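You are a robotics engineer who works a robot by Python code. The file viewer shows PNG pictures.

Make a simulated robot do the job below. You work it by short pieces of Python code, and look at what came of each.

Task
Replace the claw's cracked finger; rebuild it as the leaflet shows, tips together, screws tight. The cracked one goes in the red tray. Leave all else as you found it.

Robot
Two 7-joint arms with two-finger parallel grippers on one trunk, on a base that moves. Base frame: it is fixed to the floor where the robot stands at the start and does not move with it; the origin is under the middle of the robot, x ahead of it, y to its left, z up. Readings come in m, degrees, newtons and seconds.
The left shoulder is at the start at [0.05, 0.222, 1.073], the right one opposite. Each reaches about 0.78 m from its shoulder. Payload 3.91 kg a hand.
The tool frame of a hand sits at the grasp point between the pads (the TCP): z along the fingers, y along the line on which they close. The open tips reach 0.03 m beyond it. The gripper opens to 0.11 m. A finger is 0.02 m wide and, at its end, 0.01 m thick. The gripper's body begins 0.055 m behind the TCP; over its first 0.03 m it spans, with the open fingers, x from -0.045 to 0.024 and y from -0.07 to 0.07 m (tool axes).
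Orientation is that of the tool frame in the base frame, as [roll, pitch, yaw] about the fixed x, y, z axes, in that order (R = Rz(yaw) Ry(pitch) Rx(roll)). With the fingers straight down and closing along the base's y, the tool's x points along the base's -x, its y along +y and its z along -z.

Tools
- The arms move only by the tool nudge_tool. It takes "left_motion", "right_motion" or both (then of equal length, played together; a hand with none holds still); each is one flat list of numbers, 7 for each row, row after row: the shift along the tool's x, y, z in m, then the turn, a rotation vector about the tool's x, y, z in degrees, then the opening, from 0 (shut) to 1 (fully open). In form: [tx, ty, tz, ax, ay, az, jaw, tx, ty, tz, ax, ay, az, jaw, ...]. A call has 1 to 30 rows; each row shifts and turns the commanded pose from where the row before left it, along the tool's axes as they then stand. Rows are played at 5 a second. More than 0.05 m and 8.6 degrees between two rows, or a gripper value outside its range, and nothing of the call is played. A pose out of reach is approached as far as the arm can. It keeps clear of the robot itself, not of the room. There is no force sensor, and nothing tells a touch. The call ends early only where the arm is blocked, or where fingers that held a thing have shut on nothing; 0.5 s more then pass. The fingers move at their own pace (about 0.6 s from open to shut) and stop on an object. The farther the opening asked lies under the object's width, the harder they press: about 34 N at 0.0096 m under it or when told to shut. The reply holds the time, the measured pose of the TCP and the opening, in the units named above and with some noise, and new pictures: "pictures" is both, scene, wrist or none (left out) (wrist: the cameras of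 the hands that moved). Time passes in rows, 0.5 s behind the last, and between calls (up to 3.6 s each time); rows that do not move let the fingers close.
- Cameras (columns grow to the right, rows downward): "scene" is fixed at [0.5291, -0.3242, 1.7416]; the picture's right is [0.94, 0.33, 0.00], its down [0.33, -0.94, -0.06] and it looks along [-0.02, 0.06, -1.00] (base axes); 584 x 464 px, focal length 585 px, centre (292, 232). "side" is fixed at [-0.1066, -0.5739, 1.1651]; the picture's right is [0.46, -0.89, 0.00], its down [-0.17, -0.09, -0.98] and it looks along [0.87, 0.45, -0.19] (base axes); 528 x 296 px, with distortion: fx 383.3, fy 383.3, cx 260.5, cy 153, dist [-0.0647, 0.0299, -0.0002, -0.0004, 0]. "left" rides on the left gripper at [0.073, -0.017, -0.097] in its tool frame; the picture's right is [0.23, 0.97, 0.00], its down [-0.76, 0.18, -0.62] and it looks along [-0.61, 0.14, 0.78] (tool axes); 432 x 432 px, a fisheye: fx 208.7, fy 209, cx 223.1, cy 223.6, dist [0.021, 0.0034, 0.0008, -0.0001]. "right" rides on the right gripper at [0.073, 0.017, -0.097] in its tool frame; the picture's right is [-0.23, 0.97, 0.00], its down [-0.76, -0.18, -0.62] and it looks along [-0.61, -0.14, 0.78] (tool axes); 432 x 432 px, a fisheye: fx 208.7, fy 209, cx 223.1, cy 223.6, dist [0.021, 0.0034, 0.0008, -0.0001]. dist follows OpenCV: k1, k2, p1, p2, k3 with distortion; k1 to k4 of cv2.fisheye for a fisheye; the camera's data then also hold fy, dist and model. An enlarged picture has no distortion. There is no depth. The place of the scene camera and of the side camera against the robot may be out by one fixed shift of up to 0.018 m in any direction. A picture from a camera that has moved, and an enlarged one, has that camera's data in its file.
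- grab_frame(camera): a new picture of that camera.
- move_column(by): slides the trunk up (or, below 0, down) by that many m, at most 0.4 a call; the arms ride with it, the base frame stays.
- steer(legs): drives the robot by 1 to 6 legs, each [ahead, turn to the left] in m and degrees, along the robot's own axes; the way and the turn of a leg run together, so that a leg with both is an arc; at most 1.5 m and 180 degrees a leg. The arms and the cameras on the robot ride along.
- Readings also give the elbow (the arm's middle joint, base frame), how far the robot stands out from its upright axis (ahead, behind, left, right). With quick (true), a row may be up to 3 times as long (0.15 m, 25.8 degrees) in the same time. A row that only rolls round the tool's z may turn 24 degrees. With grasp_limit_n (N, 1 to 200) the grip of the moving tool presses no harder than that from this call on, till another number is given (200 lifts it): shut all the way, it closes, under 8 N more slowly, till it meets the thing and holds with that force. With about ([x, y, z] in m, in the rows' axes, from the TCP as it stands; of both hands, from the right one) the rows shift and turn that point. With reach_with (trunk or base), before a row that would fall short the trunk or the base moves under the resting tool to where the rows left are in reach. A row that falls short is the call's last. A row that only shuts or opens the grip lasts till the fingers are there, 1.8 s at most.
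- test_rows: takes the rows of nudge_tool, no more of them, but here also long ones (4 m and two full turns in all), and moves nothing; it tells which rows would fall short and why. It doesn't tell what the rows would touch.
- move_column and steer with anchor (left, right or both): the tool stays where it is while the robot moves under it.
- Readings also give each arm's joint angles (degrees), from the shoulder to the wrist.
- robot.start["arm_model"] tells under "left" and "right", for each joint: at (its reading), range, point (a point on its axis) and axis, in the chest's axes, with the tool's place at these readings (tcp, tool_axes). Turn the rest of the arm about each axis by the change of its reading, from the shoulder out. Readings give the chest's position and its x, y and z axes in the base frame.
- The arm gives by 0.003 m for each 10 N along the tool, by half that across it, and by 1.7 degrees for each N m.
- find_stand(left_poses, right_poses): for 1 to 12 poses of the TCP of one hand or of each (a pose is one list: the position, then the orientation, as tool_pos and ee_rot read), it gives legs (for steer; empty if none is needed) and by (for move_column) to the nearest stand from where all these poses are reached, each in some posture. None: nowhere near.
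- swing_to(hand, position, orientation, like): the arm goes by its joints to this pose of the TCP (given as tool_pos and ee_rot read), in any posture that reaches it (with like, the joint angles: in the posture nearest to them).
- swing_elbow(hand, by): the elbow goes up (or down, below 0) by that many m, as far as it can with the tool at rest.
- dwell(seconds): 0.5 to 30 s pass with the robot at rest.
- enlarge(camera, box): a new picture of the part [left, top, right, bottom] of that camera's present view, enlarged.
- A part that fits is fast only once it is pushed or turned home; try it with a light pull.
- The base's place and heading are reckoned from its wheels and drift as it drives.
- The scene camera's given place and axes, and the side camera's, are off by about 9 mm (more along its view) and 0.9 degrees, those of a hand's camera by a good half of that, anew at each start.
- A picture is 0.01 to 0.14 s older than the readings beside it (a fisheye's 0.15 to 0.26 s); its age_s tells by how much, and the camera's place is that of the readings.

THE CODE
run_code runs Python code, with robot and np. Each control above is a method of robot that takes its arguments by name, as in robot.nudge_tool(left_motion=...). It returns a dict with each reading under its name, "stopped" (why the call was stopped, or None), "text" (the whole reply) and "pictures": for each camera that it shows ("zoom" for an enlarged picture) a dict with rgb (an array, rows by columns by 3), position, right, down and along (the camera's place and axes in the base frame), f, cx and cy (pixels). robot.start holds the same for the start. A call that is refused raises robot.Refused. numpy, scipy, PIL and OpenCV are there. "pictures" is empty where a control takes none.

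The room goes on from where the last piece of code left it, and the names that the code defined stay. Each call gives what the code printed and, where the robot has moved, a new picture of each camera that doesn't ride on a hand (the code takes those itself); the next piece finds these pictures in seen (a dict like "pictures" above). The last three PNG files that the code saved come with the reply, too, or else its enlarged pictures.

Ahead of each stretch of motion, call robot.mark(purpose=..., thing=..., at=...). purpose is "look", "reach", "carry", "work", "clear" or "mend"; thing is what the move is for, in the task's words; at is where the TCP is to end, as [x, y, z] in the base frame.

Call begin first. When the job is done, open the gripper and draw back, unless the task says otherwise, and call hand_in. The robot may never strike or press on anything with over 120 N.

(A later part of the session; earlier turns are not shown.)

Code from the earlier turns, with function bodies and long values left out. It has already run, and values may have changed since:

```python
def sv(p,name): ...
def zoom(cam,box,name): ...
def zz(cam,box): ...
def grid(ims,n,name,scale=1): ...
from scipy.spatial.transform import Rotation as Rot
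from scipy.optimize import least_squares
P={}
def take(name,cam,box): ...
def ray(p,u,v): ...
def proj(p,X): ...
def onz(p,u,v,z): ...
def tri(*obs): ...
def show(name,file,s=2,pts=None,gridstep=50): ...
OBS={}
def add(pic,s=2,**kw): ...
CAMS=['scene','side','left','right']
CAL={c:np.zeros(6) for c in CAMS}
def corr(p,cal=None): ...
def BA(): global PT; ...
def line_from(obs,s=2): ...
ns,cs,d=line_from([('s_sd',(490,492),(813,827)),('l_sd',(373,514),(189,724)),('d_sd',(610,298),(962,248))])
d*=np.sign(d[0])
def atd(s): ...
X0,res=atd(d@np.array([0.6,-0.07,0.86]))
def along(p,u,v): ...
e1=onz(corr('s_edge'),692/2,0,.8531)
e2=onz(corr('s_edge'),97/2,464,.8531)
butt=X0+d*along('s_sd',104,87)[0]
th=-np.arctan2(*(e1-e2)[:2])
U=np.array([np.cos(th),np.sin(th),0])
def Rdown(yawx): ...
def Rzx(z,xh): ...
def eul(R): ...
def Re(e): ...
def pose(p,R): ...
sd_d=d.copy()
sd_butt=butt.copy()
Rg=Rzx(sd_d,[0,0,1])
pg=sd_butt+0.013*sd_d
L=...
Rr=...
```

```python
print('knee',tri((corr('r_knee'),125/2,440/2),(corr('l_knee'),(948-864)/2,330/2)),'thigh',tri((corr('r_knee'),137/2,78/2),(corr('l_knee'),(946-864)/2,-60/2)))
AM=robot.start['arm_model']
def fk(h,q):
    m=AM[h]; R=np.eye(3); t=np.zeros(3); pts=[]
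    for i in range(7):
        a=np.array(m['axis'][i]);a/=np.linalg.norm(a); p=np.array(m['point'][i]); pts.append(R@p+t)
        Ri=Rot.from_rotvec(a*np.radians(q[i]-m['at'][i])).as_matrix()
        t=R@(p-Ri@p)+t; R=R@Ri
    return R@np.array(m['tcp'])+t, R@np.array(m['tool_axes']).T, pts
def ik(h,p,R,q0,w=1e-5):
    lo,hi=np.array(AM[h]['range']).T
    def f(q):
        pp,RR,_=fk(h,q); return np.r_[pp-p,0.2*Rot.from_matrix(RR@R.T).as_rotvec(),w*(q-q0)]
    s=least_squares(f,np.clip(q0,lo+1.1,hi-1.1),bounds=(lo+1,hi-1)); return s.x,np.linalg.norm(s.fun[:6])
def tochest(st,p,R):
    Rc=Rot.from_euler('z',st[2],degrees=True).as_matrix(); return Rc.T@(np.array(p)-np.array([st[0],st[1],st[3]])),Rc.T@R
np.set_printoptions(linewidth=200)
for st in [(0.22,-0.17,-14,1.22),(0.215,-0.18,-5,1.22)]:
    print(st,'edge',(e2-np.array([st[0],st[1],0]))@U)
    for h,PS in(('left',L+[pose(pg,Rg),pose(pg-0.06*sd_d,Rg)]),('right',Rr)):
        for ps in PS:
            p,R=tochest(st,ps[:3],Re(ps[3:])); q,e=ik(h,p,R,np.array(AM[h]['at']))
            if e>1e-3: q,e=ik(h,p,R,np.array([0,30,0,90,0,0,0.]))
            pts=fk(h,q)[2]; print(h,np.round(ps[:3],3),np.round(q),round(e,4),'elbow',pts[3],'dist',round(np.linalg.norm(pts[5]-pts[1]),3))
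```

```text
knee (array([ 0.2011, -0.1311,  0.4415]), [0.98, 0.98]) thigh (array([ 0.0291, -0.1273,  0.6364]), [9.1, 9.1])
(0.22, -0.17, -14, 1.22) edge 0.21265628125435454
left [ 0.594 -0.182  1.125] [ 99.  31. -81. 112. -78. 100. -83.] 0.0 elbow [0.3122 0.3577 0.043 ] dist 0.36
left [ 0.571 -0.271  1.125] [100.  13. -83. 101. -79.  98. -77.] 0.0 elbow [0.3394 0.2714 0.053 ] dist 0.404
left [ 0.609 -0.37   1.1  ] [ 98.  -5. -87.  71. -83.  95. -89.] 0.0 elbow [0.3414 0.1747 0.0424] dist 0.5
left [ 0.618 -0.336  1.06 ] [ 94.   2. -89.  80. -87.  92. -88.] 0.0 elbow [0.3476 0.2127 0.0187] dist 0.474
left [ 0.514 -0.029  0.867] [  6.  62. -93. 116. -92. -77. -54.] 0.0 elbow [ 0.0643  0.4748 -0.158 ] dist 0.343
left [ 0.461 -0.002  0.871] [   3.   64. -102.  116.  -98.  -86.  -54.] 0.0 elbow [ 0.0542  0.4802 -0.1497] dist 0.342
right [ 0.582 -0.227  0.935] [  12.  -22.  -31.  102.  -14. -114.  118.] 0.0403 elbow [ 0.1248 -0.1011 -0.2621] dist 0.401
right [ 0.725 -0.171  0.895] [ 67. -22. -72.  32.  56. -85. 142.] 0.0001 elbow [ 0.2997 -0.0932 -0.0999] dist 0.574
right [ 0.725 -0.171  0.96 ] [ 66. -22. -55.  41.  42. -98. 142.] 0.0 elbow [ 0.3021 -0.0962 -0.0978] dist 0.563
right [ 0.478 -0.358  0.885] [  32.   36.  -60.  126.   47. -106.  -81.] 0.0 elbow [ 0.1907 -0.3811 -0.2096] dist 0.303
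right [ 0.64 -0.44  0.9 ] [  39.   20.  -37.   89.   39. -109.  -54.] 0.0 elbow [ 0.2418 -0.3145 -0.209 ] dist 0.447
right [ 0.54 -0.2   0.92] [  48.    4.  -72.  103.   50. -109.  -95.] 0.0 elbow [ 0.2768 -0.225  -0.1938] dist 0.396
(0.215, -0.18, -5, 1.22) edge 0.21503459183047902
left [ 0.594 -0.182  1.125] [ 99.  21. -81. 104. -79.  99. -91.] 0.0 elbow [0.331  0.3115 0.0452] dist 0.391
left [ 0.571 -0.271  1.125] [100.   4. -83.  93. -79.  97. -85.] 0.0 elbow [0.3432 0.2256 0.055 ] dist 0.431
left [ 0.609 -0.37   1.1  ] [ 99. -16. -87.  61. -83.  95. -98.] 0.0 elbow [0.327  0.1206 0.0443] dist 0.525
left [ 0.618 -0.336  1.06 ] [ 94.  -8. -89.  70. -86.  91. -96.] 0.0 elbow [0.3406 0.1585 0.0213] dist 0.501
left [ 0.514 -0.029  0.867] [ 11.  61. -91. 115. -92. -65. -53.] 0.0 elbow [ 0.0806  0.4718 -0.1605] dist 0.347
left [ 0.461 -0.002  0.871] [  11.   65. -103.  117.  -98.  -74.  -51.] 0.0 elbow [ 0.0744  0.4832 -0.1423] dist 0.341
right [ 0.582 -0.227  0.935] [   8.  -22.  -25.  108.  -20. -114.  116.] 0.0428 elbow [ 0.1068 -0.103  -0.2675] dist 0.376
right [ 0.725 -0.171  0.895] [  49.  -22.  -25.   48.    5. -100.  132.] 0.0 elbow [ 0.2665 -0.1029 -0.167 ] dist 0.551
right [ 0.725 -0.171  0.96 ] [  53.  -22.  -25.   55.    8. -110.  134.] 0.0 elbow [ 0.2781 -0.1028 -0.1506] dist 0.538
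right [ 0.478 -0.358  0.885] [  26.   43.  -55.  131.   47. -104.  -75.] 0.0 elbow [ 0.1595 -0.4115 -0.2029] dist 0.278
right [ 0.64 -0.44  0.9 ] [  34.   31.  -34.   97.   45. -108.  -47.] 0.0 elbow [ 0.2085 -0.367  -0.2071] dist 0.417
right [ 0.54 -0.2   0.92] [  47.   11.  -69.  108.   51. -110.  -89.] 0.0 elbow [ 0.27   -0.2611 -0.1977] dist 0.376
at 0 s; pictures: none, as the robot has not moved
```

```python
seed=np.array([95,10,-80,80,-80,90,0.])
for st in [(0.225,-0.14,-14.3,1.19),(0.22,-0.15,-10,1.19),(0.22,-0.13,-14.3,1.19)]:
    print(st,'edge',(e2-np.array([st[0],st[1],0]))@U)
    for h,PS in(('left',L+[pose(pg,Rg),pose(pg-0.06*sd_d,Rg)]),('right',Rr)):
        for ps in PS:
            p,R=tochest(st,ps[:3],Re(ps[3:])); q,e=ik(h,p,R,seed,w=np.array([1,1,1,1,1,1,0.01])*1e-5)
            pts=fk(h,q)[2]; print(h,np.round(ps[:3],3),np.round(q),round(e,4),'elbow',pts[3],'dist',round(np.linalg.norm(pts[5]-pts[1]),3))
# grip from the start stand
for z in (1.073,1.19):
  for sd in (seed,np.array([30,20,0,90,0,0,0.]),np.array([30,40,-60,90,-90,-30,-30.])):
    p,R=tochest((0,0,0,z),pg,Rg); q,e=ik('left',p,R,sd); print(z,np.round(q),e,fk('left',q)[2][3])
```

```text
(0.225, -0.14, -14.3, 1.19) edge 0.21521223489153593
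left [ 0.594 -0.182  1.125] [102.  25. -79. 107. -75. 102. -81.] 0.0 elbow [0.3224 0.328  0.06  ] dist 0.382
left [ 0.571 -0.271  1.125] [103.   7. -80.  93. -77. 100. -77.] 0.0 elbow [0.3398 0.2402 0.0685] dist 0.431
left [ 0.609 -0.37   1.1  ] [101. -12. -85.  61. -82.  98. -92.] 0.0 elbow [0.331  0.1402 0.0575] dist 0.525
left [ 0.618 -0.336  1.06 ] [ 97.  -4. -87.  72. -84.  94. -89.] 0.0 elbow [0.3434 0.1817 0.0358] dist 0.497
left [ 0.514 -0.029  0.867] [  2.  60. -89. 124. -90. -75. -64.] 0.0 elbow [ 0.0575  0.4705 -0.1651] dist 0.311
left [ 0.461 -0.002  0.871] [ -0.  63. -98. 124. -98. -84. -62.] 0.0 elbow [ 0.0464  0.4774 -0.1544] dist 0.31
right [ 0.582 -0.227  0.935] [ 84.  15. -96. 103. -97.  84.  -2.] 0.0 elbow [ 0.3408 -0.2815 -0.0305] dist 0.395
right [ 0.725 -0.171  0.895] [ 80. -12. -97.  47. -94.  80. -31.] 0.0 elbow [ 0.3321 -0.1411 -0.0532] dist 0.553
right [ 0.725 -0.171  0.96 ] [ 87. -10. -93.  52. -91.  86. -28.] 0.0 elbow [ 0.3389 -0.1502 -0.0185] dist 0.545
right [ 0.478 -0.358  0.885] [  77.   47. -103.  130. -111.   79.  113.] 0.0 elbow [ 0.2593 -0.4279 -0.0533] dist 0.284
right [ 0.64 -0.44  0.9 ] [ 80.  40. -95.  91. -98.  79. 142.] 0.0 elbow [ 0.2869 -0.3984 -0.0426] dist 0.439
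right [ 0.54 -0.2   0.92] [  83.   12.  -99.  109. -100.   82.   98.] 0.0 elbow [ 0.3426 -0.2651 -0.0388] dist 0.371
(0.22, -0.15, -10, 1.19) edge 0.21759054546766038
left [ 0.594 -0.182  1.125] [102.  21. -79. 103. -76. 102. -85.] 0.0 elbow [0.3279 0.3113 0.0617] dist 0.395
left [ 0.571 -0.271  1.125] [103.   4. -80.  90. -77. 100. -81.] 0.0 elbow [0.34   0.2239 0.0697] dist 0.441
left [ 0.609 -0.37   1.1  ] [102. -16. -85.  57. -82.  98. -96.] 0.0 elbow [0.324  0.1194 0.0578] dist 0.534
left [ 0.618 -0.336  1.06 ] [ 97.  -8. -87.  68. -84.  94. -93.] 0.0 elbow [0.3397 0.1609 0.0364] dist 0.507
left [ 0.514 -0.029  0.867] [  6.  61. -89. 123. -89. -69. -62.] 0.0 elbow [ 0.0683  0.4725 -0.1612] dist 0.313
left [ 0.461 -0.002  0.871] [   5.   64. -100.  124.  -97.  -79.  -60.] 0.0 elbow [ 0.0591  0.4822 -0.1459] dist 0.309
right [ 0.582 -0.227  0.935] [ 84.  18. -96. 105. -97.  84.   1.] 0.0 elbow [ 0.337  -0.2977 -0.0306] dist 0.388
right [ 0.725 -0.171  0.895] [ 80.  -7. -96.  51. -94.  80. -27.] 0.0 elbow [ 0.3381 -0.1655 -0.0527] dist 0.546
right [ 0.725 -0.171  0.96 ] [ 87.  -5. -93.  55. -91.  86. -25.] 0.0 elbow [ 0.3438 -0.1742 -0.0183] dist 0.537
right [ 0.478 -0.358  0.885] [  76.   50. -103.  132. -113.   79.  117.] 0.0 elbow [ 0.2483 -0.4387 -0.0526] dist 0.274
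right [ 0.64 -0.44  0.9 ] [ 80.  45. -95.  95. -98.  79. 145.] 0.0 elbow [ 0.2706 -0.4187 -0.041 ] dist 0.426
right [ 0.54 -0.2   0.92] [  83.   15.  -99.  111. -100.   82.  101.] 0.0 elbow [ 0.3403 -0.2789 -0.0389] dist 0.366
(0.22, -0.13, -14.3, 1.19) edge 0.2225248096809662
left [ 0.594 -0.182  1.125] [102.  23. -79. 104. -76. 102. -82.] 0.0 elbow [0.3255 0.319  0.0608] dist 0.392
left [ 0.571 -0.271  1.125] [103.   5. -81.  90. -77. 100. -79.] 0.0 elbow [0.3401 0.2311 0.0689] dist 0.442
left [ 0.609 -0.37   1.1  ] [101. -15. -85.  56. -82.  98. -94.] 0.0 elbow [0.3269 0.1273 0.0572] dist 0.536
left [ 0.618 -0.336  1.06 ] [ 97.  -6. -87.  68. -84.  94. -91.] 0.0 elbow [0.3415 0.1702 0.0358] dist 0.508
left [ 0.514 -0.029  0.867] [  1.  59. -86. 124. -89. -73. -65.] 0.0 elbow [ 0.0548  0.4656 -0.1724] dist 0.312
left [ 0.461 -0.002  0.871] [ -1.  61. -96. 124. -97. -82. -64.] 0.0 elbow [ 0.045   0.4737 -0.1603] dist 0.309
right [ 0.582 -0.227  0.935] [ 84.  17. -96. 103. -97.  84.  -3.] 0.0 elbow [ 0.3391 -0.2889 -0.0305] dist 0.396
right [ 0.725 -0.171  0.895] [ 80. -11. -96.  46. -94.  80. -32.] 0.0 elbow [ 0.3333 -0.1453 -0.0532] dist 0.554
right [ 0.725 -0.171  0.96 ] [ 87.  -9. -93.  51. -91.  86. -30.] 0.0 elbow [ 0.34   -0.1546 -0.0185] dist 0.546
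right [ 0.478 -0.358  0.885] [  77.   49. -102.  129. -111.   79.  111.] 0.0 elbow [ 0.2536 -0.4339 -0.052 ] dist 0.288
right [ 0.64 -0.44  0.9 ] [ 80.  40. -95.  89. -97.  79. 139.] 0.0 elbow [ 0.2862 -0.3993 -0.0424] dist 0.446
right [ 0.54 -0.2   0.92] [  83.   14.  -99.  109. -100.   82.   96.] 0.0 elbow [ 0.3412 -0.2741 -0.0388] dist 0.371
1.073 [   1.  -21.  -16.  104. -163.   29.  -35.] 1.1765084920235972e-05 [ 0.075   0.1127 -0.2763]
1.073 [  40.   24.  -71.  104.  -33.  -44. -102.] 5.364989278445124e-06 [ 0.2364  0.3244 -0.2093]
1.073 [ 52.  26. -84. 104. -33. -50. -90.] 6.6966779107206695e-06 [ 0.2679  0.3346 -0.1699]
1.19 [ 34.  20. -77.  85. -61. -38. -74.] 9.404550760215593e-06 [ 0.216   0.3038 -0.234 ]
1.19 [ 22.  15. -60.  85. -66. -27. -85.] 3.7092117545391556e-06 [ 0.1711  0.2829 -0.2658]
1.19 [ 33.  19. -75.  85. -62. -36. -76.] 5.6084488171524e-06 [ 0.21    0.3019 -0.2388]
at 0 s; pictures: none, as the robot has not moved
```

```python
from scipy.spatial.transform import Slerp
CMD={'left':[np.array([0.403,0.0003,1.105]),Rdown(180),1.0],'right':[np.array([0.3125,-0.2548,1.092]),Rdown(180),1.0]}
LAST=dict(robot.start)
def path(h,wps,step=0.03,astep=8.2,n=None,ease=True,blend=0.0,start=None):
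    """wps: list of (p,R,jaw); None keeps. Returns list of absolute (p,R,jaw)."""
    cur=list(start or CMD[h]); K=[cur]
    for w in wps:
        cur=[cur[i] if w[i] is None else (np.array(w[i],float) if i<2 else w[i]) for i in range(3)]; K.append(cur)
    seg=[max(np.linalg.norm(b[0]-a[0])/step,np.degrees(Rot.from_matrix(a[1].T@b[1]).magnitude())/astep,abs(b[2]-a[2])/0.4,1e-3) for a,b in zip(K,K[1:])]
    T=np.r_[0,np.cumsum(seg)]; tot=T[-1]
    if n is None: n=int(np.ceil(tot+(1.0 if ease and tot>1 else 0)-1e-9))
    w=np.ones(n)
    if ease and n>2: w[0]=0.55;w[-1]=0.45
    ts=np.minimum(np.cumsum(w)/w.sum()*tot,tot); sl=Slerp(T,Rot.from_matrix([k[1] for k in K])); Ps=np.array([k[0] for k in K])
    pos=lambda t:np.array([np.interp(t,T,Ps[:,i]) for i in range(3)])
    out=[]
    for t in ts:
        b=min(blend,t,tot-t); p=np.mean([pos(t+s) for s in np.linspace(-b,b,9)],0)
        out.append((p,sl(t).as_matrix(),float(np.interp(t,T,[k[2] for k in K]))))
    return out
def torows(h,ps,start=None):
    p,R,_=start or CMD[h]; rows=[]
    for q,S,j in ps:
        rv=np.degrees(Rot.from_matrix(R.T@S).as_rotvec()); rv[abs(rv)<1e-6]=0; t=R.T@(q-p); t[abs(t)<1e-9]=0
        rows.append([float(a) for a in np.r_[t,rv,j]]); p,R=q,S
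    return rows
def rep(r,hs=('left','right')):
    global LAST; LAST=r
    for h in hs:
        dp=(np.array(r[h+'_tool_pos'])-CMD[h][0])*1000; dr=np.degrees(Rot.from_matrix(Re(r[h+'_ee_rot'])@CMD[h][1].T).as_rotvec())
        print(f"t={r['time_s']} {h} pos {r[h+'_tool_pos']} dp {np.round(dp,1)} dr {np.round(dr,2)} w {r[h+'_gripper_width']} q {r[h+'_joint angles']} chest {r['chest position']}", 'STOP '+str(r['stopped']) if r['stopped'] else '')
def play(h,ps,**kw):
    r=None
    for i in range(0,len(ps),30):
        ch=ps[i:i+30]; r=robot.nudge_tool(**{h+'_motion':sum(torows(h,ch),[])},**kw); CMD[h]=list(ch[-1]); rep(r,(h,))
        if r['stopped']: print(r['text']); break
    return r
def test(h,ps): return robot.test_rows(**{h+'_motion':sum(torows(h,ps),[])})['text']
def sim(h,ps,every=3):
    q=np.array(LAST[h+'_joint angles']); c=np.array(LAST['chest position']); Rc=np.array(LAST['chest axes']).T
    for i,(p,R,_) in enumerate(ps):
        q,e=ik(h,Rc.T@(p-c),Rc.T@R,q)
        if i%every==0 or i==len(ps)-1: print(i,np.round(q),round(e,4),'tip',p+R[:,2]*.03,'wrist',p-R[:,2]*.19)
def mark(pu,th_,at): robot.mark(purpose=pu,thing=th_,at=[round(float(a),4) for a in at])
ppre=pg-0.075*sd_d+np.array([0,0,0.012])
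ps=path('left',[(ppre+np.array([-0.03,0.005,0.06]),Slerp([0,1],Rot.from_matrix([Rdown(180),Rg]))(0.8).as_matrix(),0.7),(ppre,Rg,0.55)],blend=2)
print(len(ps)); sim('left',ps); print(test('left',ps))
print(robot.test_rows(left_motion=[0.001,0,0.001,0,0,23,1])['text'])
```

```text
21
0 [ 110.   12.  -74.   83.  -71.  109. -100.] 0.0 tip [ 0.4032 -0.0009  1.0695] wrist [0.4056 0.0106 1.2892]
3 [102.  23. -71.  94. -71.  93. -83.] 0.0 tip [ 0.4057 -0.0076  1.041 ] wrist [0.4101 0.0663 1.2482]
6 [ 93.  33. -70. 106. -76.  75. -66.] 0.0 tip [ 0.4109 -0.0132  1.0148] wrist [0.398  0.1148 1.1932]
9 [ 83.  43. -70. 118. -88.  55. -46.] 0.0 tip [ 0.4183 -0.0163  0.99  ] wrist [0.3718 0.1481 1.1286]
12 [  67.   48.  -68.  128. -118.   41.  -15.] 0.0 tip [ 0.4271 -0.0162  0.9659] wrist [0.3366 0.1608 1.0602]
15 [  40.   42.  -55.  132. -155.   42.   12.] 0.0 tip [ 0.4387 -0.0132  0.9395] wrist [0.3014 0.1502 0.9928]
18 [  -3.   -1.  -23.  128. -163.   43.  -24.] 0.0 tip [ 0.4615 -0.0103  0.9027] wrist [0.2826 0.1157 0.9255]
20 [ -11.  -16.  -19.  122. -163.   35.  -34.] 0.0 tip [ 0.4746 -0.0088  0.8822] wrist [0.2797 0.0924 0.8957]
left hand would fall short: row 20, 21 (row 20: the arm would meet the robot's body; short by 0.016 m and 8.0 degrees; another posture of the arm reaches the last pose; with reach_with the robot looks for a place from which the rows are in reach)
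every row is in reach
at 0 s; pictures: scene, side
```

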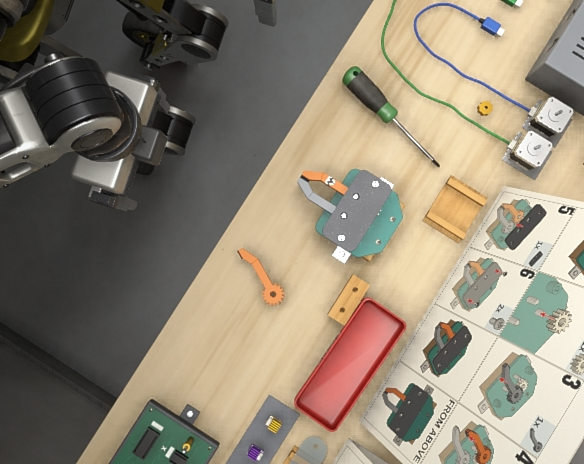

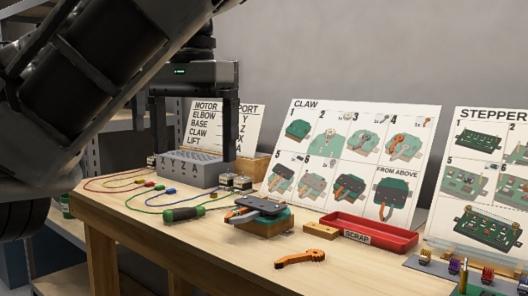

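```python
def chest(): return np.array(LAST['chest position']),np.array(LAST['chest axes']).T
def ikw(h,p,R,q0,**k):
    c,Rc=chest(); return ik(h,Rc.T@(p-c),Rc.T@R,np.array(q0,float),**k)
def fkw(h,q):
    c,Rc=chest(); p,R,pts=fk(h,q); return c+Rc@p,Rot.from_matrix(Rc@R).as_matrix(),[c+Rc@a for a in pts]
q0=np.array(LAST['left_joint angles']); q1,e=ikw('left',ppre,Rg,[48,33,-88,118,-38,-60,-90]); print(q1,e)
wps=[]
for s in np.linspace(0,1,11)[1:]:
    p,R,pts=fkw('left',q0+(q1-q0)*s); tip=p+.03*R[:,2]; print(round(s,1),'tcp',p,'tip past edge',round((tip-e2)@U,3),round(tip[2],3),'z',R[:,2])
    wps.append((p,R,1-0.45*s))
wps[-1]=(ppre,Rg,0.55)
ps=path('left',wps); print(len(ps),test('left',ps))
```

```text
[ 50.0539  35.5975 -87.6209 122.349  -34.783  -58.8249 -91.5284] 3.5032318753354753e-07
0.1 tcp [ 0.4008 -0.0429  1.0663] tip past edge -0.069 1.038 z [-0.0893 -0.2667 -0.9596]
0.2 tcp [ 0.3929 -0.0813  1.0412] tip past edge -0.068 1.016 z [-0.1714 -0.5139 -0.8405]
0.3 tcp [ 0.3859 -0.1122  1.0285] tip past edge -0.067 1.009 z [-0.2152 -0.7233 -0.6562]
0.4 tcp [ 0.3845 -0.1329  1.024 ] tip past edge -0.062 1.011 z [-0.1958 -0.8798 -0.4332]
0.5 tcp [ 0.3913 -0.1414  1.022 ] tip past edge -0.049 1.016 z [-0.1006 -0.9731 -0.2074]
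0.6 tcp [ 0.406  -0.1366  1.0161] tip past edge -0.031 1.016 z [ 0.0666 -0.9976 -0.0171]
0.7 tcp [ 0.4252 -0.1184  1.0008] tip past edge -0.011 1.004 z [ 0.2852 -0.9528  0.1043]
0.8 tcp [ 0.4431 -0.0876  0.9731] tip past edge 0.005 0.977 z [ 0.5215 -0.8423  0.136 ]
0.9 tcp [ 0.4529 -0.0457  0.9329] tip past edge 0.009 0.935 z [ 0.7347 -0.6742  0.0752]
1.0 tcp [0.448 0.005 0.884] tip past edge -0.006 0.882 z [ 0.8858 -0.4599 -0.0616]
23 left hand would fall short: row 21, 22 (row 21: the arm would meet the robot's body; short by 0.02 m and 5.0 degrees; another posture of the arm reaches the last pose; with reach_with the robot looks for a place from which the rows are in reach)
at 0 s; pictures: scene, side
```

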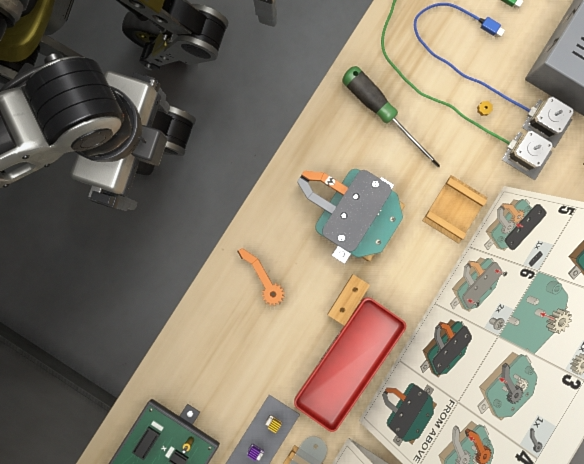

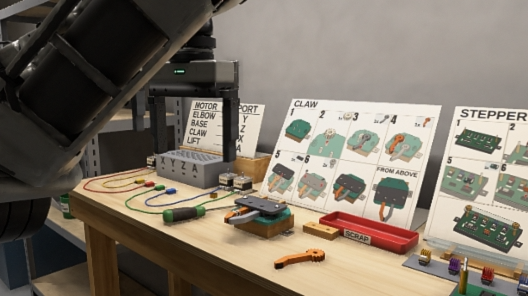

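```python
ppre=pg-0.075*sd_d+np.array([0,0,0.03])
q1,e=ikw('left',ppre,Rg,q1)
mark('reach','screwdriver',pg)
r=robot.swing_to(hand='left',position=[float(a) for a in ppre],orientation=eul(Rg),like=[float(a) for a in q1])
CMD['left']=[ppre,Rg,1.0]; rep(r); print(r['text'])
def full(cam):
    p=robot.grab_frame(camera=cam)['pictures'][cam]; p['cam']=cam; return p
def pix(p,X):
    q=corr(p); dd=np.array(X)-q['position']; x,y,z=dd@q['right'],dd@q['down'],dd@q['along']
    if p.get('model')=='fisheye':
        rr=np.hypot(x,y); t=np.arctan2(rr,z); k=p['dist']; td=t*(1+k[0]*t**2+k[1]*t**4+k[2]*t**6+k[3]*t**8); return np.array([p['cx']+p['f']*td*x/rr,p['cy']+p['fy']*td*y/rr])
    x/=z;y/=z; s=1
    if 'dist' in p: r2=x*x+y*y; s=1+p['dist'][0]*r2+p['dist'][1]*r2*r2
    return np.array([p['cx']+p['f']*x*s,p['cy']+p.get('fy',p['f'])*y*s])
def look(name,cam,X,mag=6):
    f=full(cam); u,v=pix(f,X); H,W=f['rgb'].shape[:2]; w,h=W/mag/2,H/mag/2
    u=np.clip(u,w,W-w);v=np.clip(v,h,H-h); p=take(name,cam,[int(round(u-w)),int(round(v-h)),int(round(u+w)),int(round(v+h))])
    p['cmd']={k:list(v) for k,v in CMD.items()}; p['read']={k:(np.array(LAST[k+'_tool_pos']),Re(LAST[k+'_ee_rot'])) for k in CMD}; p['t']=LAST['time_s']; return p
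look('l1_sd','left',sd_butt+0.05*sd_d,3); show('l1_sd','a.png')
look('l1_claw','left',PT['hA'],4); show('l1_claw','b.png',pts=None)
look('d1','side',pg-0.02*sd_d,3); show('d1','c.png')
```

```text
t=4.3 left pos [0.448, 0.0056, 0.9008] dp [-0.   0.6 -1.2] dr [-0.14 -0.19 -0.06] w 0.11 q [50.1, 35.7, -84.8, 124.4, -31.5, -59.2, -95.0] chest [0.0001, -0.0007, 1.0731] 
t=4.3 right pos [0.3124, -0.2552, 1.0927] dp [-0.1 -0.4  0.7] dr [0.1 0.  0.1] w 0.11 q [-9.1, 129.0, 37.2, 117.8, -45.0, 90.5, -135.6] chest [0.0001, -0.0007, 1.0731] 
time_s: 4.3
left_tool_pos: [0.448, 0.0056, 0.9008]
left_ee_rot: [179.3, -86.7, -26.8]
left_gripper_width: 0.11
left_joint angles: [50.1, 35.7, -84.8, 124.4, -31.5, -59.2, -95.0]
left_elbow: [0.2429, 0.3791, 0.9123]
right_tool_pos: [0.3124, -0.2552, 1.0927]
right_ee_rot: [179.9, 0.0, -179.9]
right_gripper_width: 0.11
right_joint angles: [-9.1, 129.0, 37.2, 117.8, -45.0, 90.5, -135.6]
right_elbow: [0.0957, -0.4463, 1.2653]
trunk travel left (down, up): [-0.315, 0.167]
robot x, y, heading: [-0.0019, 0.0007, 0.0]
stands out: [0.505, 0.293, 0.439, 0.52]
chest position: [0.0001, -0.0007, 1.0731]
chest axes: [[1.0, 0.0, 0.0], [0.0, 1.0, 0.0], [0.0, 0.0, 1.0]]
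at 4 s; pictures: scene, side, a.png, b.png, c.png
```

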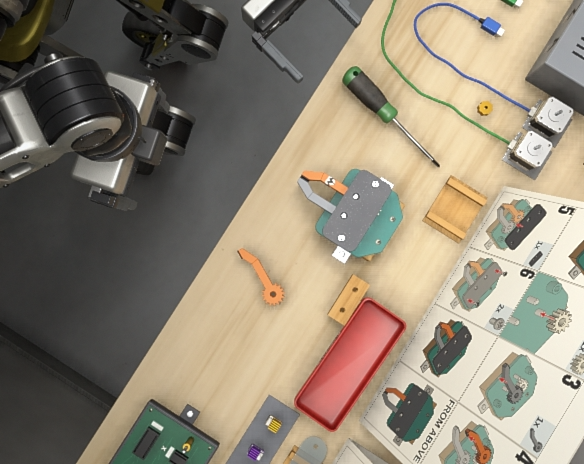

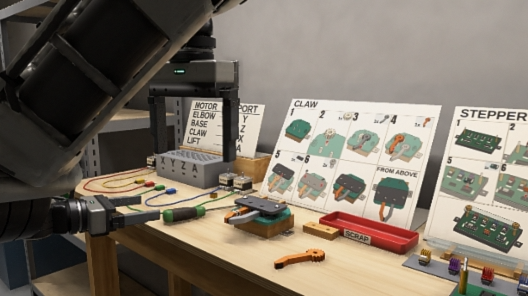

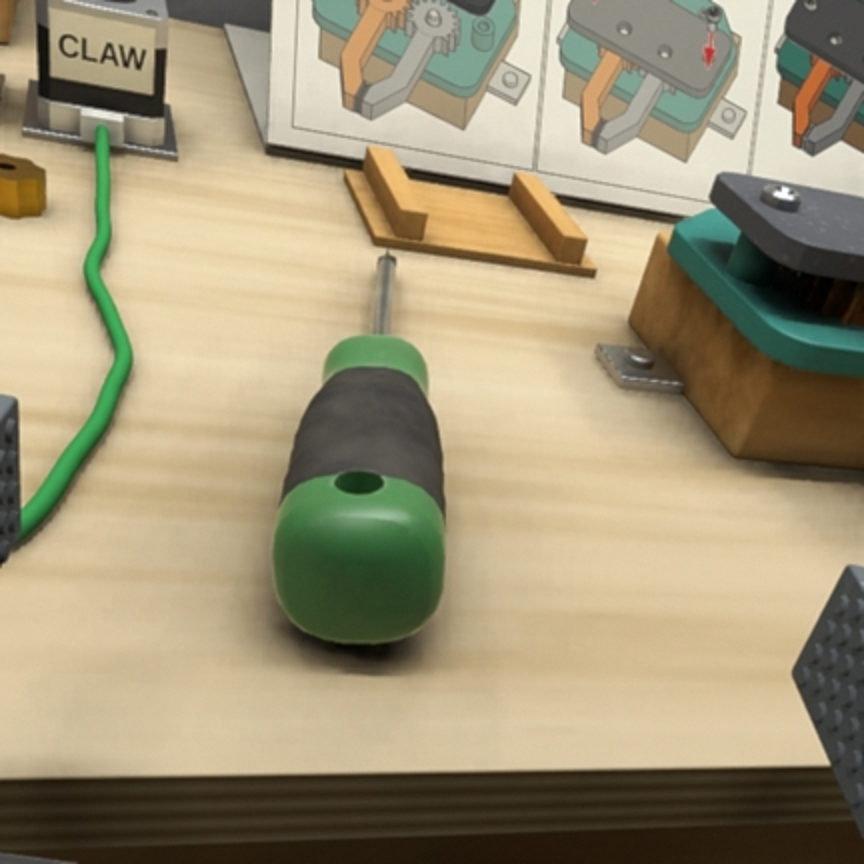

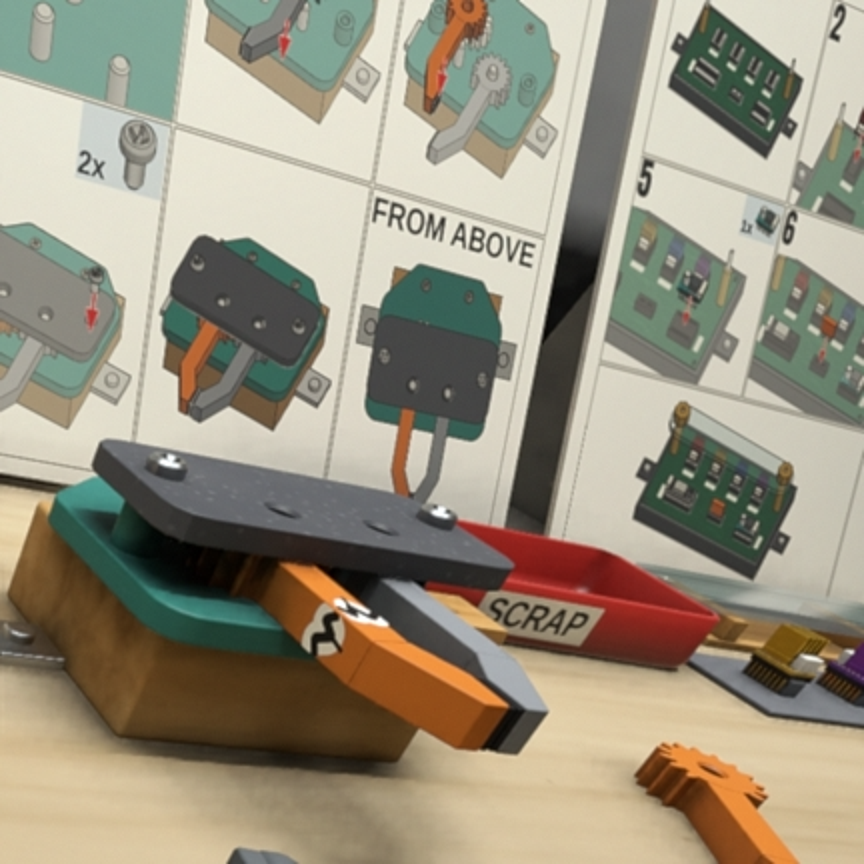

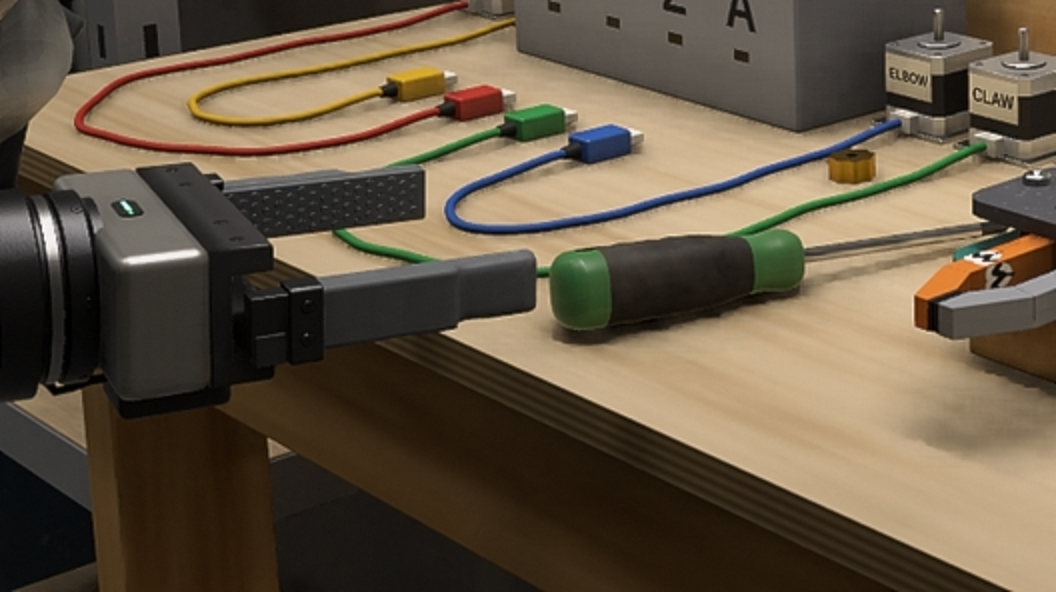

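```python
look('s1','scene',ppre+0.02*sd_d,4); show('s1','a.png')
look('r1','right',ppre+0.03*sd_d,4); show('r1','b.png')
look('l1_tip','left',PT['sdt'],8); show('l1_tip','c.png')
```

```text
at 4 s; pictures: a.png, b.png, c.png
```

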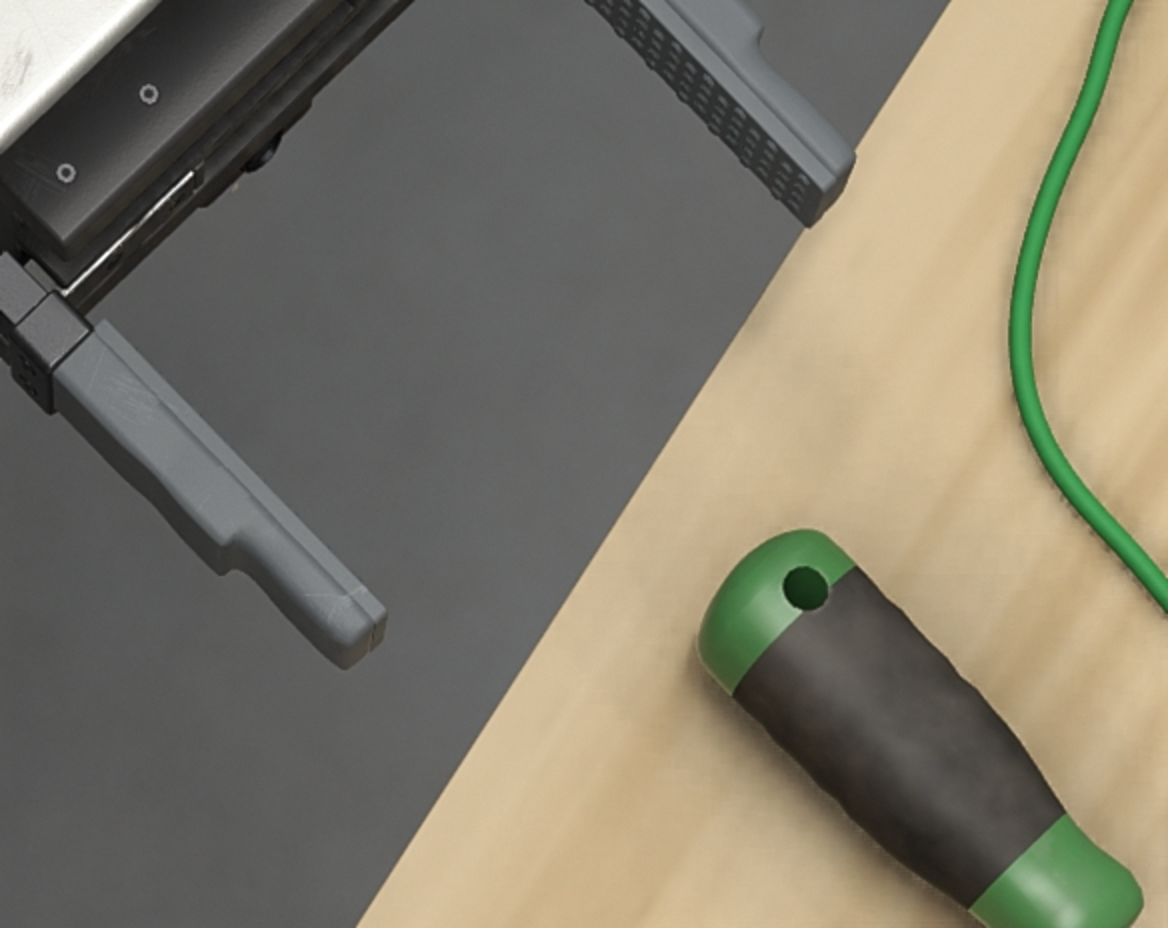

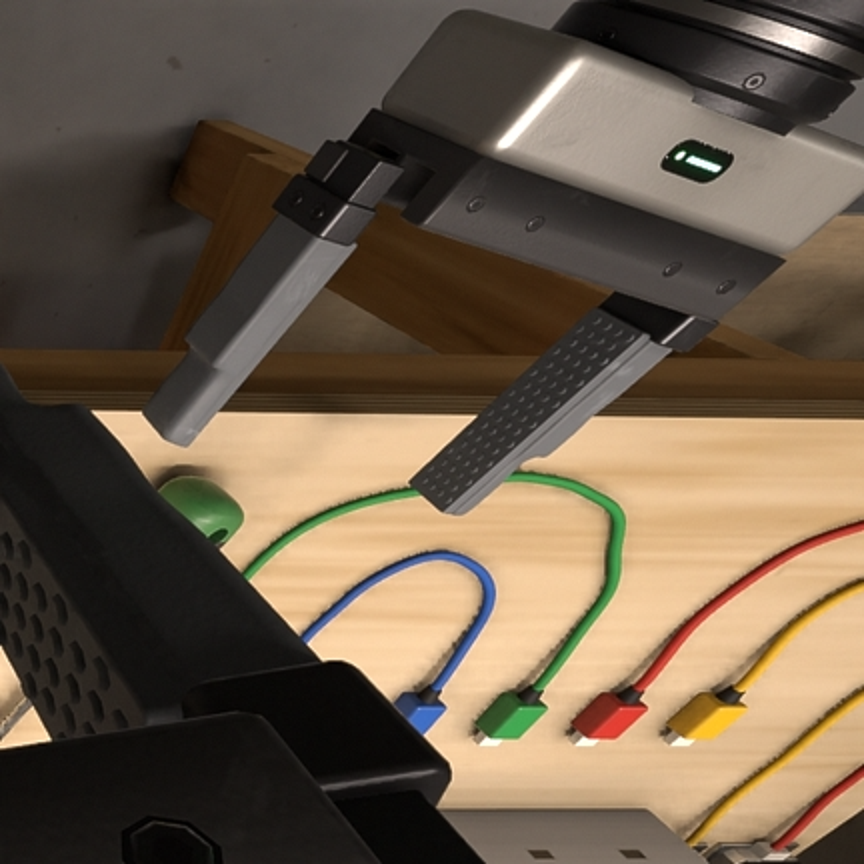

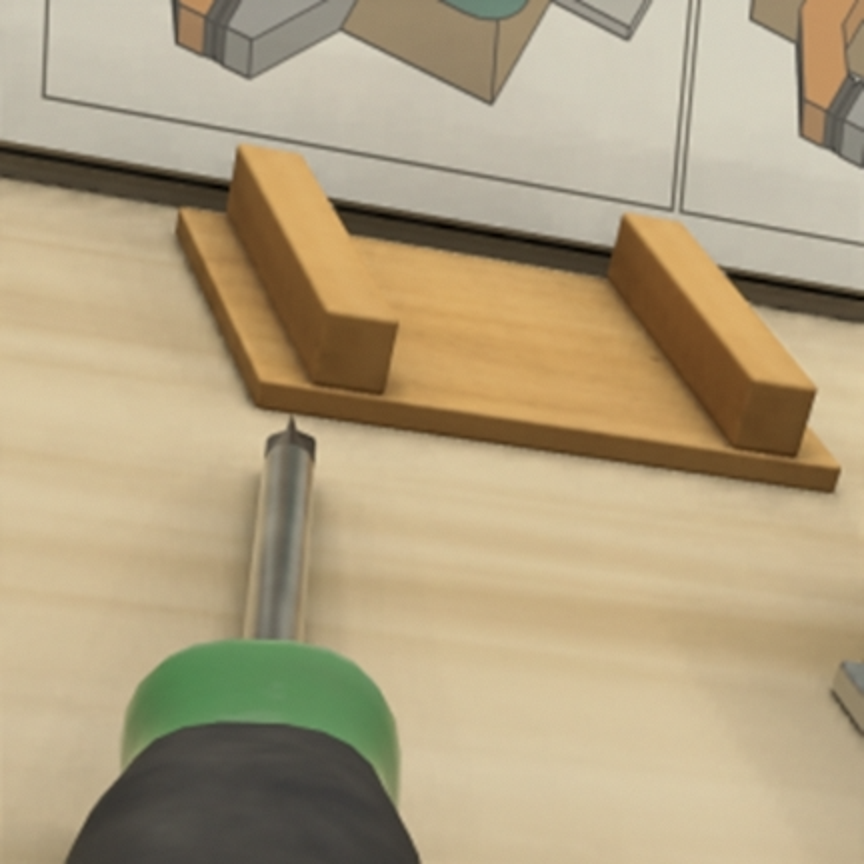

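```python
add('l1_sd',sdh=(359,482),scA=(780,190))
add('l1_tip',rAbp=(238,144),rAbm=(302,153),rAfp=(328,314),rAfm=(399,322),rBbp=(623,212),rBbm=(682,221),rBfp=(753,381),rBfm=(816,388),rfp=(260,378),rfm=(841,467))
add('s_rest',rAfp=(394,174),rAfm=(363,222),rAbm=(718,446),rAbp=(751,396),rBfp=(195,494),rBfm=(163,543),rBbm=(518,767),rBbp=(551,716),rfp=(400,144),rfm=(124,585))
add('d_claw',rAbm=(632,71),rAbp=(600,63),rBbm=(840,127),rBbp=(805,117))
add('l1_claw',scA=(167,459),scB=(437,509),hA=(283,511),hB=(380,527),sh=(712,770),oto=(477,707),gto=(547,711))
FOBS=[] # (pic, hand, sx, sy, width, u, v)
for pic,h,sy,a,b in [('rf1','right',-1,(367,189),(466,348)),('rf2','right',1,(191,211),(197,420)),('lf1','left',-1,(427,216),(432,404)),('lf2','left',1,(260,181),(170,347))]:
    FOBS+= [(pic,h,1,sy,.11,a[0]/1.5,a[1]/1.5),(pic,h,-1,sy,.11,b[0]/1.5,b[1]/1.5)]
for pic,sx,sy,u,v in [('s1',1,-1,824,194),('s1',-1,-1,810,228),('s1',1,1,388,611),('r1',1,-1,443,514),('r1',-1,-1,409,482),('d1',1,-1,424,165),('d1',-1,-1,424,219)]: FOBS.append((pic,'left',sx,sy,.11,u/2,v/2))
C0={'left':[np.array([0.403,0.0003,1.105]),Rdown(180),1.0],'right':[np.array([0.3125,-0.2548,1.092]),Rdown(180),1.0]}
for p in P.values():
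    if 'cmd' not in p: p['cmd']=C0
def orth(M): u,_,vt=np.linalg.svd(M); return u@vt
MOUNT={'left':(np.array([0.073,-0.017,-0.097]),orth(np.array([[0.227,0.974,0],[-0.7613,0.178,-0.6235],[-0.6073,0.141,0.7818]]).T)),
       'right':(np.array([0.073,0.017,-0.097]),orth(np.array([[-0.227,0.974,0],[-0.7613,-0.178,-0.6235],[-0.6073,-0.141,0.7818]]).T))}
ST={}
def skey(p,h): c=p['cmd'][h]; return (h,)+tuple(np.round(np.r_[c[0],c[1][:,0],c[1][:,2]],4))
def hpose(p,h,st=None):
    c=p['cmd'][h]; dd=(ST if st is None else st).get(skey(p,h),np.zeros(6)); return c[0]+dd[:3],Rot.from_rotvec(dd[3:]).as_matrix()@c[1]
def corr(p,cal=None,st=None):
    if isinstance(p,str): p=P[p]
    c=CAL[p['cam']] if cal is None else cal; q=dict(p)
    if p['cam'] in MOUNT and 'cmd' in p:
        t,R=hpose(p,p['cam'],st); o=t+R@MOUNT[p['cam']][0]; M=R@MOUNT[p['cam']][1]
    else: o=np.array(p['position']); M=np.array([p['right'],p['down'],p['along']]).T
    q['position']=o+M@c[:3]; q['right'],q['down'],q['along']=(M@Rot.from_rotvec(c[3:]).as_matrix()).T
    return q
LEVEL=[['bA','bB','bbm','bbp','bfm','bfp'],['gei','geo','gto','oei','oeo','oto'],['hA','hB'],['scA','scB'],['sei','seo','sh','sto'],['rAbp','rAbm','rAfp','rAfm','rBbp','rBbm','rBfp','rBfm'],['tabb','tabf']]
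FG=np.array([0.01,0.0,0.03])
def BA(verbose=True):
    global PT,FG
    names=sorted({k for _,k in OBS}); names=[n for n in names if len({tuple(np.round(P[p]['position'],2)) for p,k in OBS if k==n})>1]
    X0=[tri(*[(corr(p),*uv) for (p,k),uv in OBS.items() if k==n])[0] for n in names]
    pics={p for p,_ in OBS}|{o[0] for o in FOBS}
    sk=sorted({skey(P[p],P[p]['cam']) for p in pics if P[p]['cam'] in MOUNT}|{skey(P[o[0]],o[1]) for o in FOBS}); n0=27+6*len(sk); lab=[]
    def f(x):
        cal={c:x[6*i:6*i+6] for i,c in enumerate(CAMS)}; fg=x[24:27]; st=dict(zip(sk,x[27:n0].reshape(-1,6))); X=dict(zip(names,x[n0:].reshape(-1,3))); r=[]; lab.clear()
        cp={p:corr(p,cal[P[p]['cam']],st) for p in pics}
        for (p,k),uv in OBS.items():
            if k in X: r+=list((proj(cp[p],X[k])-uv)/0.7); lab.extend([(p,k)]*2)
        for p,h,sx,sy,w,u,v in FOBS:
            t,R=hpose(P[p],h,st); r+=list((proj(cp[p],t+R@np.array([sx*fg[0],sy*(w/2+fg[1]),fg[2]]))-(u,v))/1.2); lab.extend([(p,sx,sy)]*2)
        for g in LEVEL:
            z=np.array([X[k][2] for k in g if k in X]); r+=list((z-z.mean())/0.0002)
        for c in CAMS:
            s=(0.011,np.radians(0.7)) if c in('scene','side') else (0.003,np.radians(0.35))
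            r+=list(cal[c][:3]/s[0])+list(cal[c][3:]/s[1])
        for v in st.values(): r+=list(v[:3]/0.0006)+list(v[3:]/np.radians(0.15))
        r+=list((fg-[0.01,0,0.03])/[0.001,0.0005,0.002])
        return np.array(r)
    s=least_squares(f,np.r_[np.concatenate([CAL[c] for c in CAMS]),FG,np.zeros(6*len(sk)),np.ravel(X0)],x_scale=0.001,loss='soft_l1',f_scale=2,max_nfev=15)
    for i,c in enumerate(CAMS): CAL[c]=s.x[6*i:6*i+6]; print(c,CAL[c][:3]*1000,np.degrees(CAL[c][3:]))
    FG=s.x[24:27]; print('FG',FG)
    for k,v in zip(sk,s.x[27:n0].reshape(-1,6)): ST[k]=v; print(k[0],np.array(k[1:4]),v[:3]*1000,np.degrees(v[3:]))
    PT=dict(zip(names,s.x[n0:].reshape(-1,3))); print('rms',np.sqrt(np.mean(s.fun**2)),[(lab[i],round(s.fun[i],1)) for i in np.argsort(-abs(s.fun[:len(lab)]))[:6]])
    if verbose:
        for n in names: print(n,PT[n])
BA()
ns,cs,d=line_from([('s_sd',(490,492),(813,827)),('l_sd',(373,514),(189,724)),('d_sd',(610,298),(962,248)),('l1_tip',(290,450),(274,638))])
d*=np.sign(d[0]); print(d,np.degrees(np.arctan2(d[1],d[0])),np.degrees(np.arcsin(d[2])))
X0,res=atd(d@np.array([0.6,-0.07,0.86])); print(X0,res); print('butt',X0+d*along('s_sd',104,87)[0],'tip',X0+d*along('s_sd',871,887)[0])
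```

```text
scene [ -0.0249  -8.8054 -12.9648] [-0.7833 -0.6862  0.9786]
side [  6.9169  -7.4656 -13.8685] [-0.1377  0.0948 -0.7338]
left [ 0.9893  2.4592 -3.3749] [0.236  0.5207 0.3697]
right [ 9.4726 -2.8525  2.5868] [-0.407   0.3937  0.0245]
FG [0.01   0.0013 0.0299]
left [0.403  0.0003 1.105 ] [-0.6316 -1.3693 -0.3515] [-0.0181  0.0268 -0.0509]
left [0.448 0.005 0.902] [-2.1571 -4.1772 -0.7532] [-0.0256  0.0657 -0.123 ]
right [ 0.3125 -0.2548  1.092 ] [ 0.2117 -2.2927  1.3577] [-0.0335 -0.0223 -0.0388]
rms 2.7269713509918567 [(('s_rest', 'rBbm'), np.float64(14.0)), (('s_rest', 'rAbm'), np.float64(13.8)), (('s_rest', 'rBbp'), np.float64(13.5)), (('s_rest', 'rAbp'), np.float64(12.6)), (('s_claw', 'scA'), np.float64(12.5)), (('l1_claw', 'sh'), np.float64(10.3))]
bA [ 0.6194 -0.3344  0.8685]
bB [ 0.6108 -0.3694  0.8686]
bbm [ 0.6208 -0.3906  0.8689]
bbp [ 0.638  -0.3212  0.8686]
bfm [ 0.5921 -0.3831  0.8688]
bfp [ 0.6087 -0.3138  0.8686]
gei [ 0.5144 -0.2182  0.9016]
geo [ 0.5097 -0.2289  0.9018]
gto [ 0.4884 -0.2097  0.9009]
hA [ 0.5764 -0.2048  0.9089]
hB [ 0.568  -0.237   0.9093]
oei [ 0.5196 -0.1977  0.9013]
oeo [ 0.5206 -0.1859  0.9013]
oto [ 0.4934 -0.1912  0.9003]
rAbm [ 0.7708 -0.1505  0.8612]
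rAbp [ 0.7731 -0.1412  0.861 ]
rAfm [ 0.7049 -0.1342  0.8613]
rAfp [ 0.7072 -0.1249  0.8611]
rBbm [ 0.7563 -0.2089  0.8613]
rBbp [ 0.7587 -0.1995  0.8612]
rBfm [ 0.6912 -0.1927  0.8614]
rBfp [ 0.6934 -0.1836  0.8612]
rfm [ 0.6892 -0.1995  0.8517]
rfp [ 0.7089 -0.1177  0.8517]
scA [ 0.5993 -0.1787  0.9118]
scB [ 0.5741 -0.2692  0.9133]
sdh [ 0.5196 -0.0241  0.8795]
sdt [ 0.6855 -0.1149  0.8567]
sei [ 0.4594 -0.3464  0.8639]
seo [ 0.4653 -0.3367  0.8638]
sh [ 0.5049 -0.3798  0.8639]
speck [ 0.5232 -0.3249  0.8522]
sto [ 0.4372 -0.3287  0.8638]
tabb [ 0.5926 -0.3018  0.8559]
tabf [ 0.5702 -0.2964  0.8559]
[ 0.8885 -0.454  -0.0667] -27.067200122140935 -3.8238670211661683
[ 0.6005 -0.0689  0.8596] [ 0.0817 -0.4031  0.1057 -0.2785 -0.0035]
butt [ 0.5045 -0.0198  0.8668] tip [ 0.6876 -0.1134  0.853 ]
at 4 s; pictures: none, as the robot has not moved
```

```python
for n,p in P.items():
    if p['cam'] in MOUNT:
        q=corr(p,np.zeros(6),{}); M=np.array([p['right'],p['down'],p['along']]).T; M2=np.array([q['right'],q['down'],q['along']]).T
        print(n,(q['position']-p['position'])*1000,np.degrees(Rot.from_matrix(M2@M.T).as_rotvec()),p['f'],p['cx'],p['cy'],p.get('fy'))
import inspect
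_ls=least_squares
def least_squares(f,x0,**k):
    if k.get('max_nfev')==15: k['max_nfev']=60; k.pop('loss');k.pop('f_scale')
    return _ls(f,x0,**k)
BA()
```

```text
r0 [-0.1 -1.6  0.1] [-0.0236  0.0336  0.0479] 920.9 36.8 87.1 None
l0 [-0.2  0.2  0.6] [ 0.0091 -0.0201  0.0434] 265.7 435.7 251.1 None
r0b [-0.1 -1.6  0.1] [-0.0236  0.0336  0.0479] 949.2 352.9 184.3 None
l_claw [-0.2  0.2  0.6] [ 0.0091 -0.0201  0.0434] 702.1 820.2 366.1 None
l_fin [-0.2  0.2  0.6] [ 0.0091 -0.0201  0.0434] 448.5 775.0 479.4 None
l_sd [-0.2  0.2  0.6] [ 0.0091 -0.0201  0.0434] 1033.7 472.1 289.8 None
rf1 [-0.1 -1.6  0.1] [-0.0236  0.0336  0.0479] 1027.7 724.8 236.8 None
rf2 [-0.1 -1.6  0.1] [-0.0236  0.0336  0.0479] 1045.8 -213.0 436.9 None
lf1 [-0.2  0.2  0.6] [ 0.0091 -0.0201  0.0434] 994.5 689.9 430.6 None
lf2 [-0.2  0.2  0.6] [ 0.0091 -0.0201  0.0434] 1092.6 -222.5 266.7 None
l_edge [-0.2  0.2  0.6] [ 0.0091 -0.0201  0.0434] 814.1 318.2 406.0 None
r_knee [-0.1 -1.6  0.1] [-0.0236  0.0336  0.0479] 186.0 32.9 398.7 None
l_knee [-0.2  0.2  0.6] [ 0.0091 -0.0201  0.0434] 168.4 70.7 360.9 None
l1_sd [ 0.502  -1.0243  2.1642] [ 0.1338  0.0807 -0.0242] 540.5 229.3 354.1 None
l1_claw [ 0.502  -1.0243  2.1642] [ 0.1338  0.0807 -0.0242] 562.8 -84.5 498.7 None
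r1 [-0.1 -1.6  0. ] [-0.0259  0.0387  0.0447] 453.4 -203.2 291.7 None
l1_tip [ 0.502  -1.0243  2.1642] [ 0.1338  0.0807 -0.0242] 1415.4 239.5 809.5 None
scene [ 0.5705 -4.4127 -8.6627] [-0.2458 -0.6469  1.0191]
side [  5.6092  -2.2277 -13.8007] [0.1534 0.0436 0.0007]
left [-0.6119  1.855  -2.5283] [0.0398 0.9508 0.8398]
right [ 8.1917 -1.9012  3.5171] [-0.1124  0.7672  0.4577]
FG [0.0098 0.0008 0.0293]
left [0.403  0.0003 1.105 ] [-0.0633  0.1198  0.0286] [-0.0038  0.1452  0.085 ]
left [0.448 0.005 0.902] [-0.4349 -0.0449  0.306 ] [ 0.0524  0.0281 -0.277 ]
right [ 0.3125 -0.2548  1.092 ] [ 0.5274 -0.0536 -0.3755] [ 0.097  -0.0901  0.0846]
rms 0.7168198133939613 [(('l1_claw', 'oto'), np.float64(3.1)), (('s_claw', 'oto'), np.float64(2.5)), (('l_fin', 'sei'), np.float64(-2.0)), (('l_fin', 'sto'), np.float64(1.9)), (('d_claw', 'oeo'), np.float64(-1.8)), (('l_claw', 'scB'), np.float64(1.7))]
bA [ 0.6203 -0.3298  0.8642]
bB [ 0.6116 -0.3648  0.8642]
bbm [ 0.6217 -0.386   0.8643]
bbp [ 0.6394 -0.3164  0.8642]
bfm [ 0.5928 -0.3785  0.8643]
bfp [ 0.6102 -0.3089  0.8642]
gei [ 0.5146 -0.2139  0.9   ]
geo [ 0.5099 -0.2247  0.9   ]
gto [ 0.4879 -0.2059  0.8999]
hA [ 0.5754 -0.2014  0.9083]
hB [ 0.5675 -0.2331  0.9083]
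oei [ 0.5199 -0.1935  0.8999]
oeo [ 0.5208 -0.1818  0.8999]
oto [ 0.4928 -0.1875  0.8997]
rAbm [ 0.7669 -0.1483  0.862 ]
rAbp [ 0.7694 -0.1391  0.8618]
rAfm [ 0.7033 -0.1321  0.862 ]
rAfp [ 0.7057 -0.1231  0.8617]
rBbm [ 0.7521 -0.2064  0.8619]
rBbp [ 0.7546 -0.1971  0.8619]
rBfm [ 0.6888 -0.1901  0.862 ]
rBfp [ 0.6912 -0.1812  0.8617]
rfm [ 0.6868 -0.1969  0.8522]
rfp [ 0.7073 -0.1159  0.8524]
scA [ 0.5965 -0.1761  0.9119]
scB [ 0.5738 -0.2654  0.9119]
sdh [ 0.5193 -0.0201  0.8808]
sdt [ 0.6864 -0.1103  0.8544]
sei [ 0.4598 -0.3416  0.8603]
seo [ 0.4659 -0.3318  0.8602]
sh [ 0.5048 -0.3751  0.8604]
speck [ 0.5236 -0.32    0.8487]
sto [ 0.4379 -0.3238  0.8602]
tabb [ 0.5939 -0.2968  0.852 ]
tabf [ 0.5718 -0.2913  0.852 ]
at 4 s; pictures: none, as the robot has not moved
```

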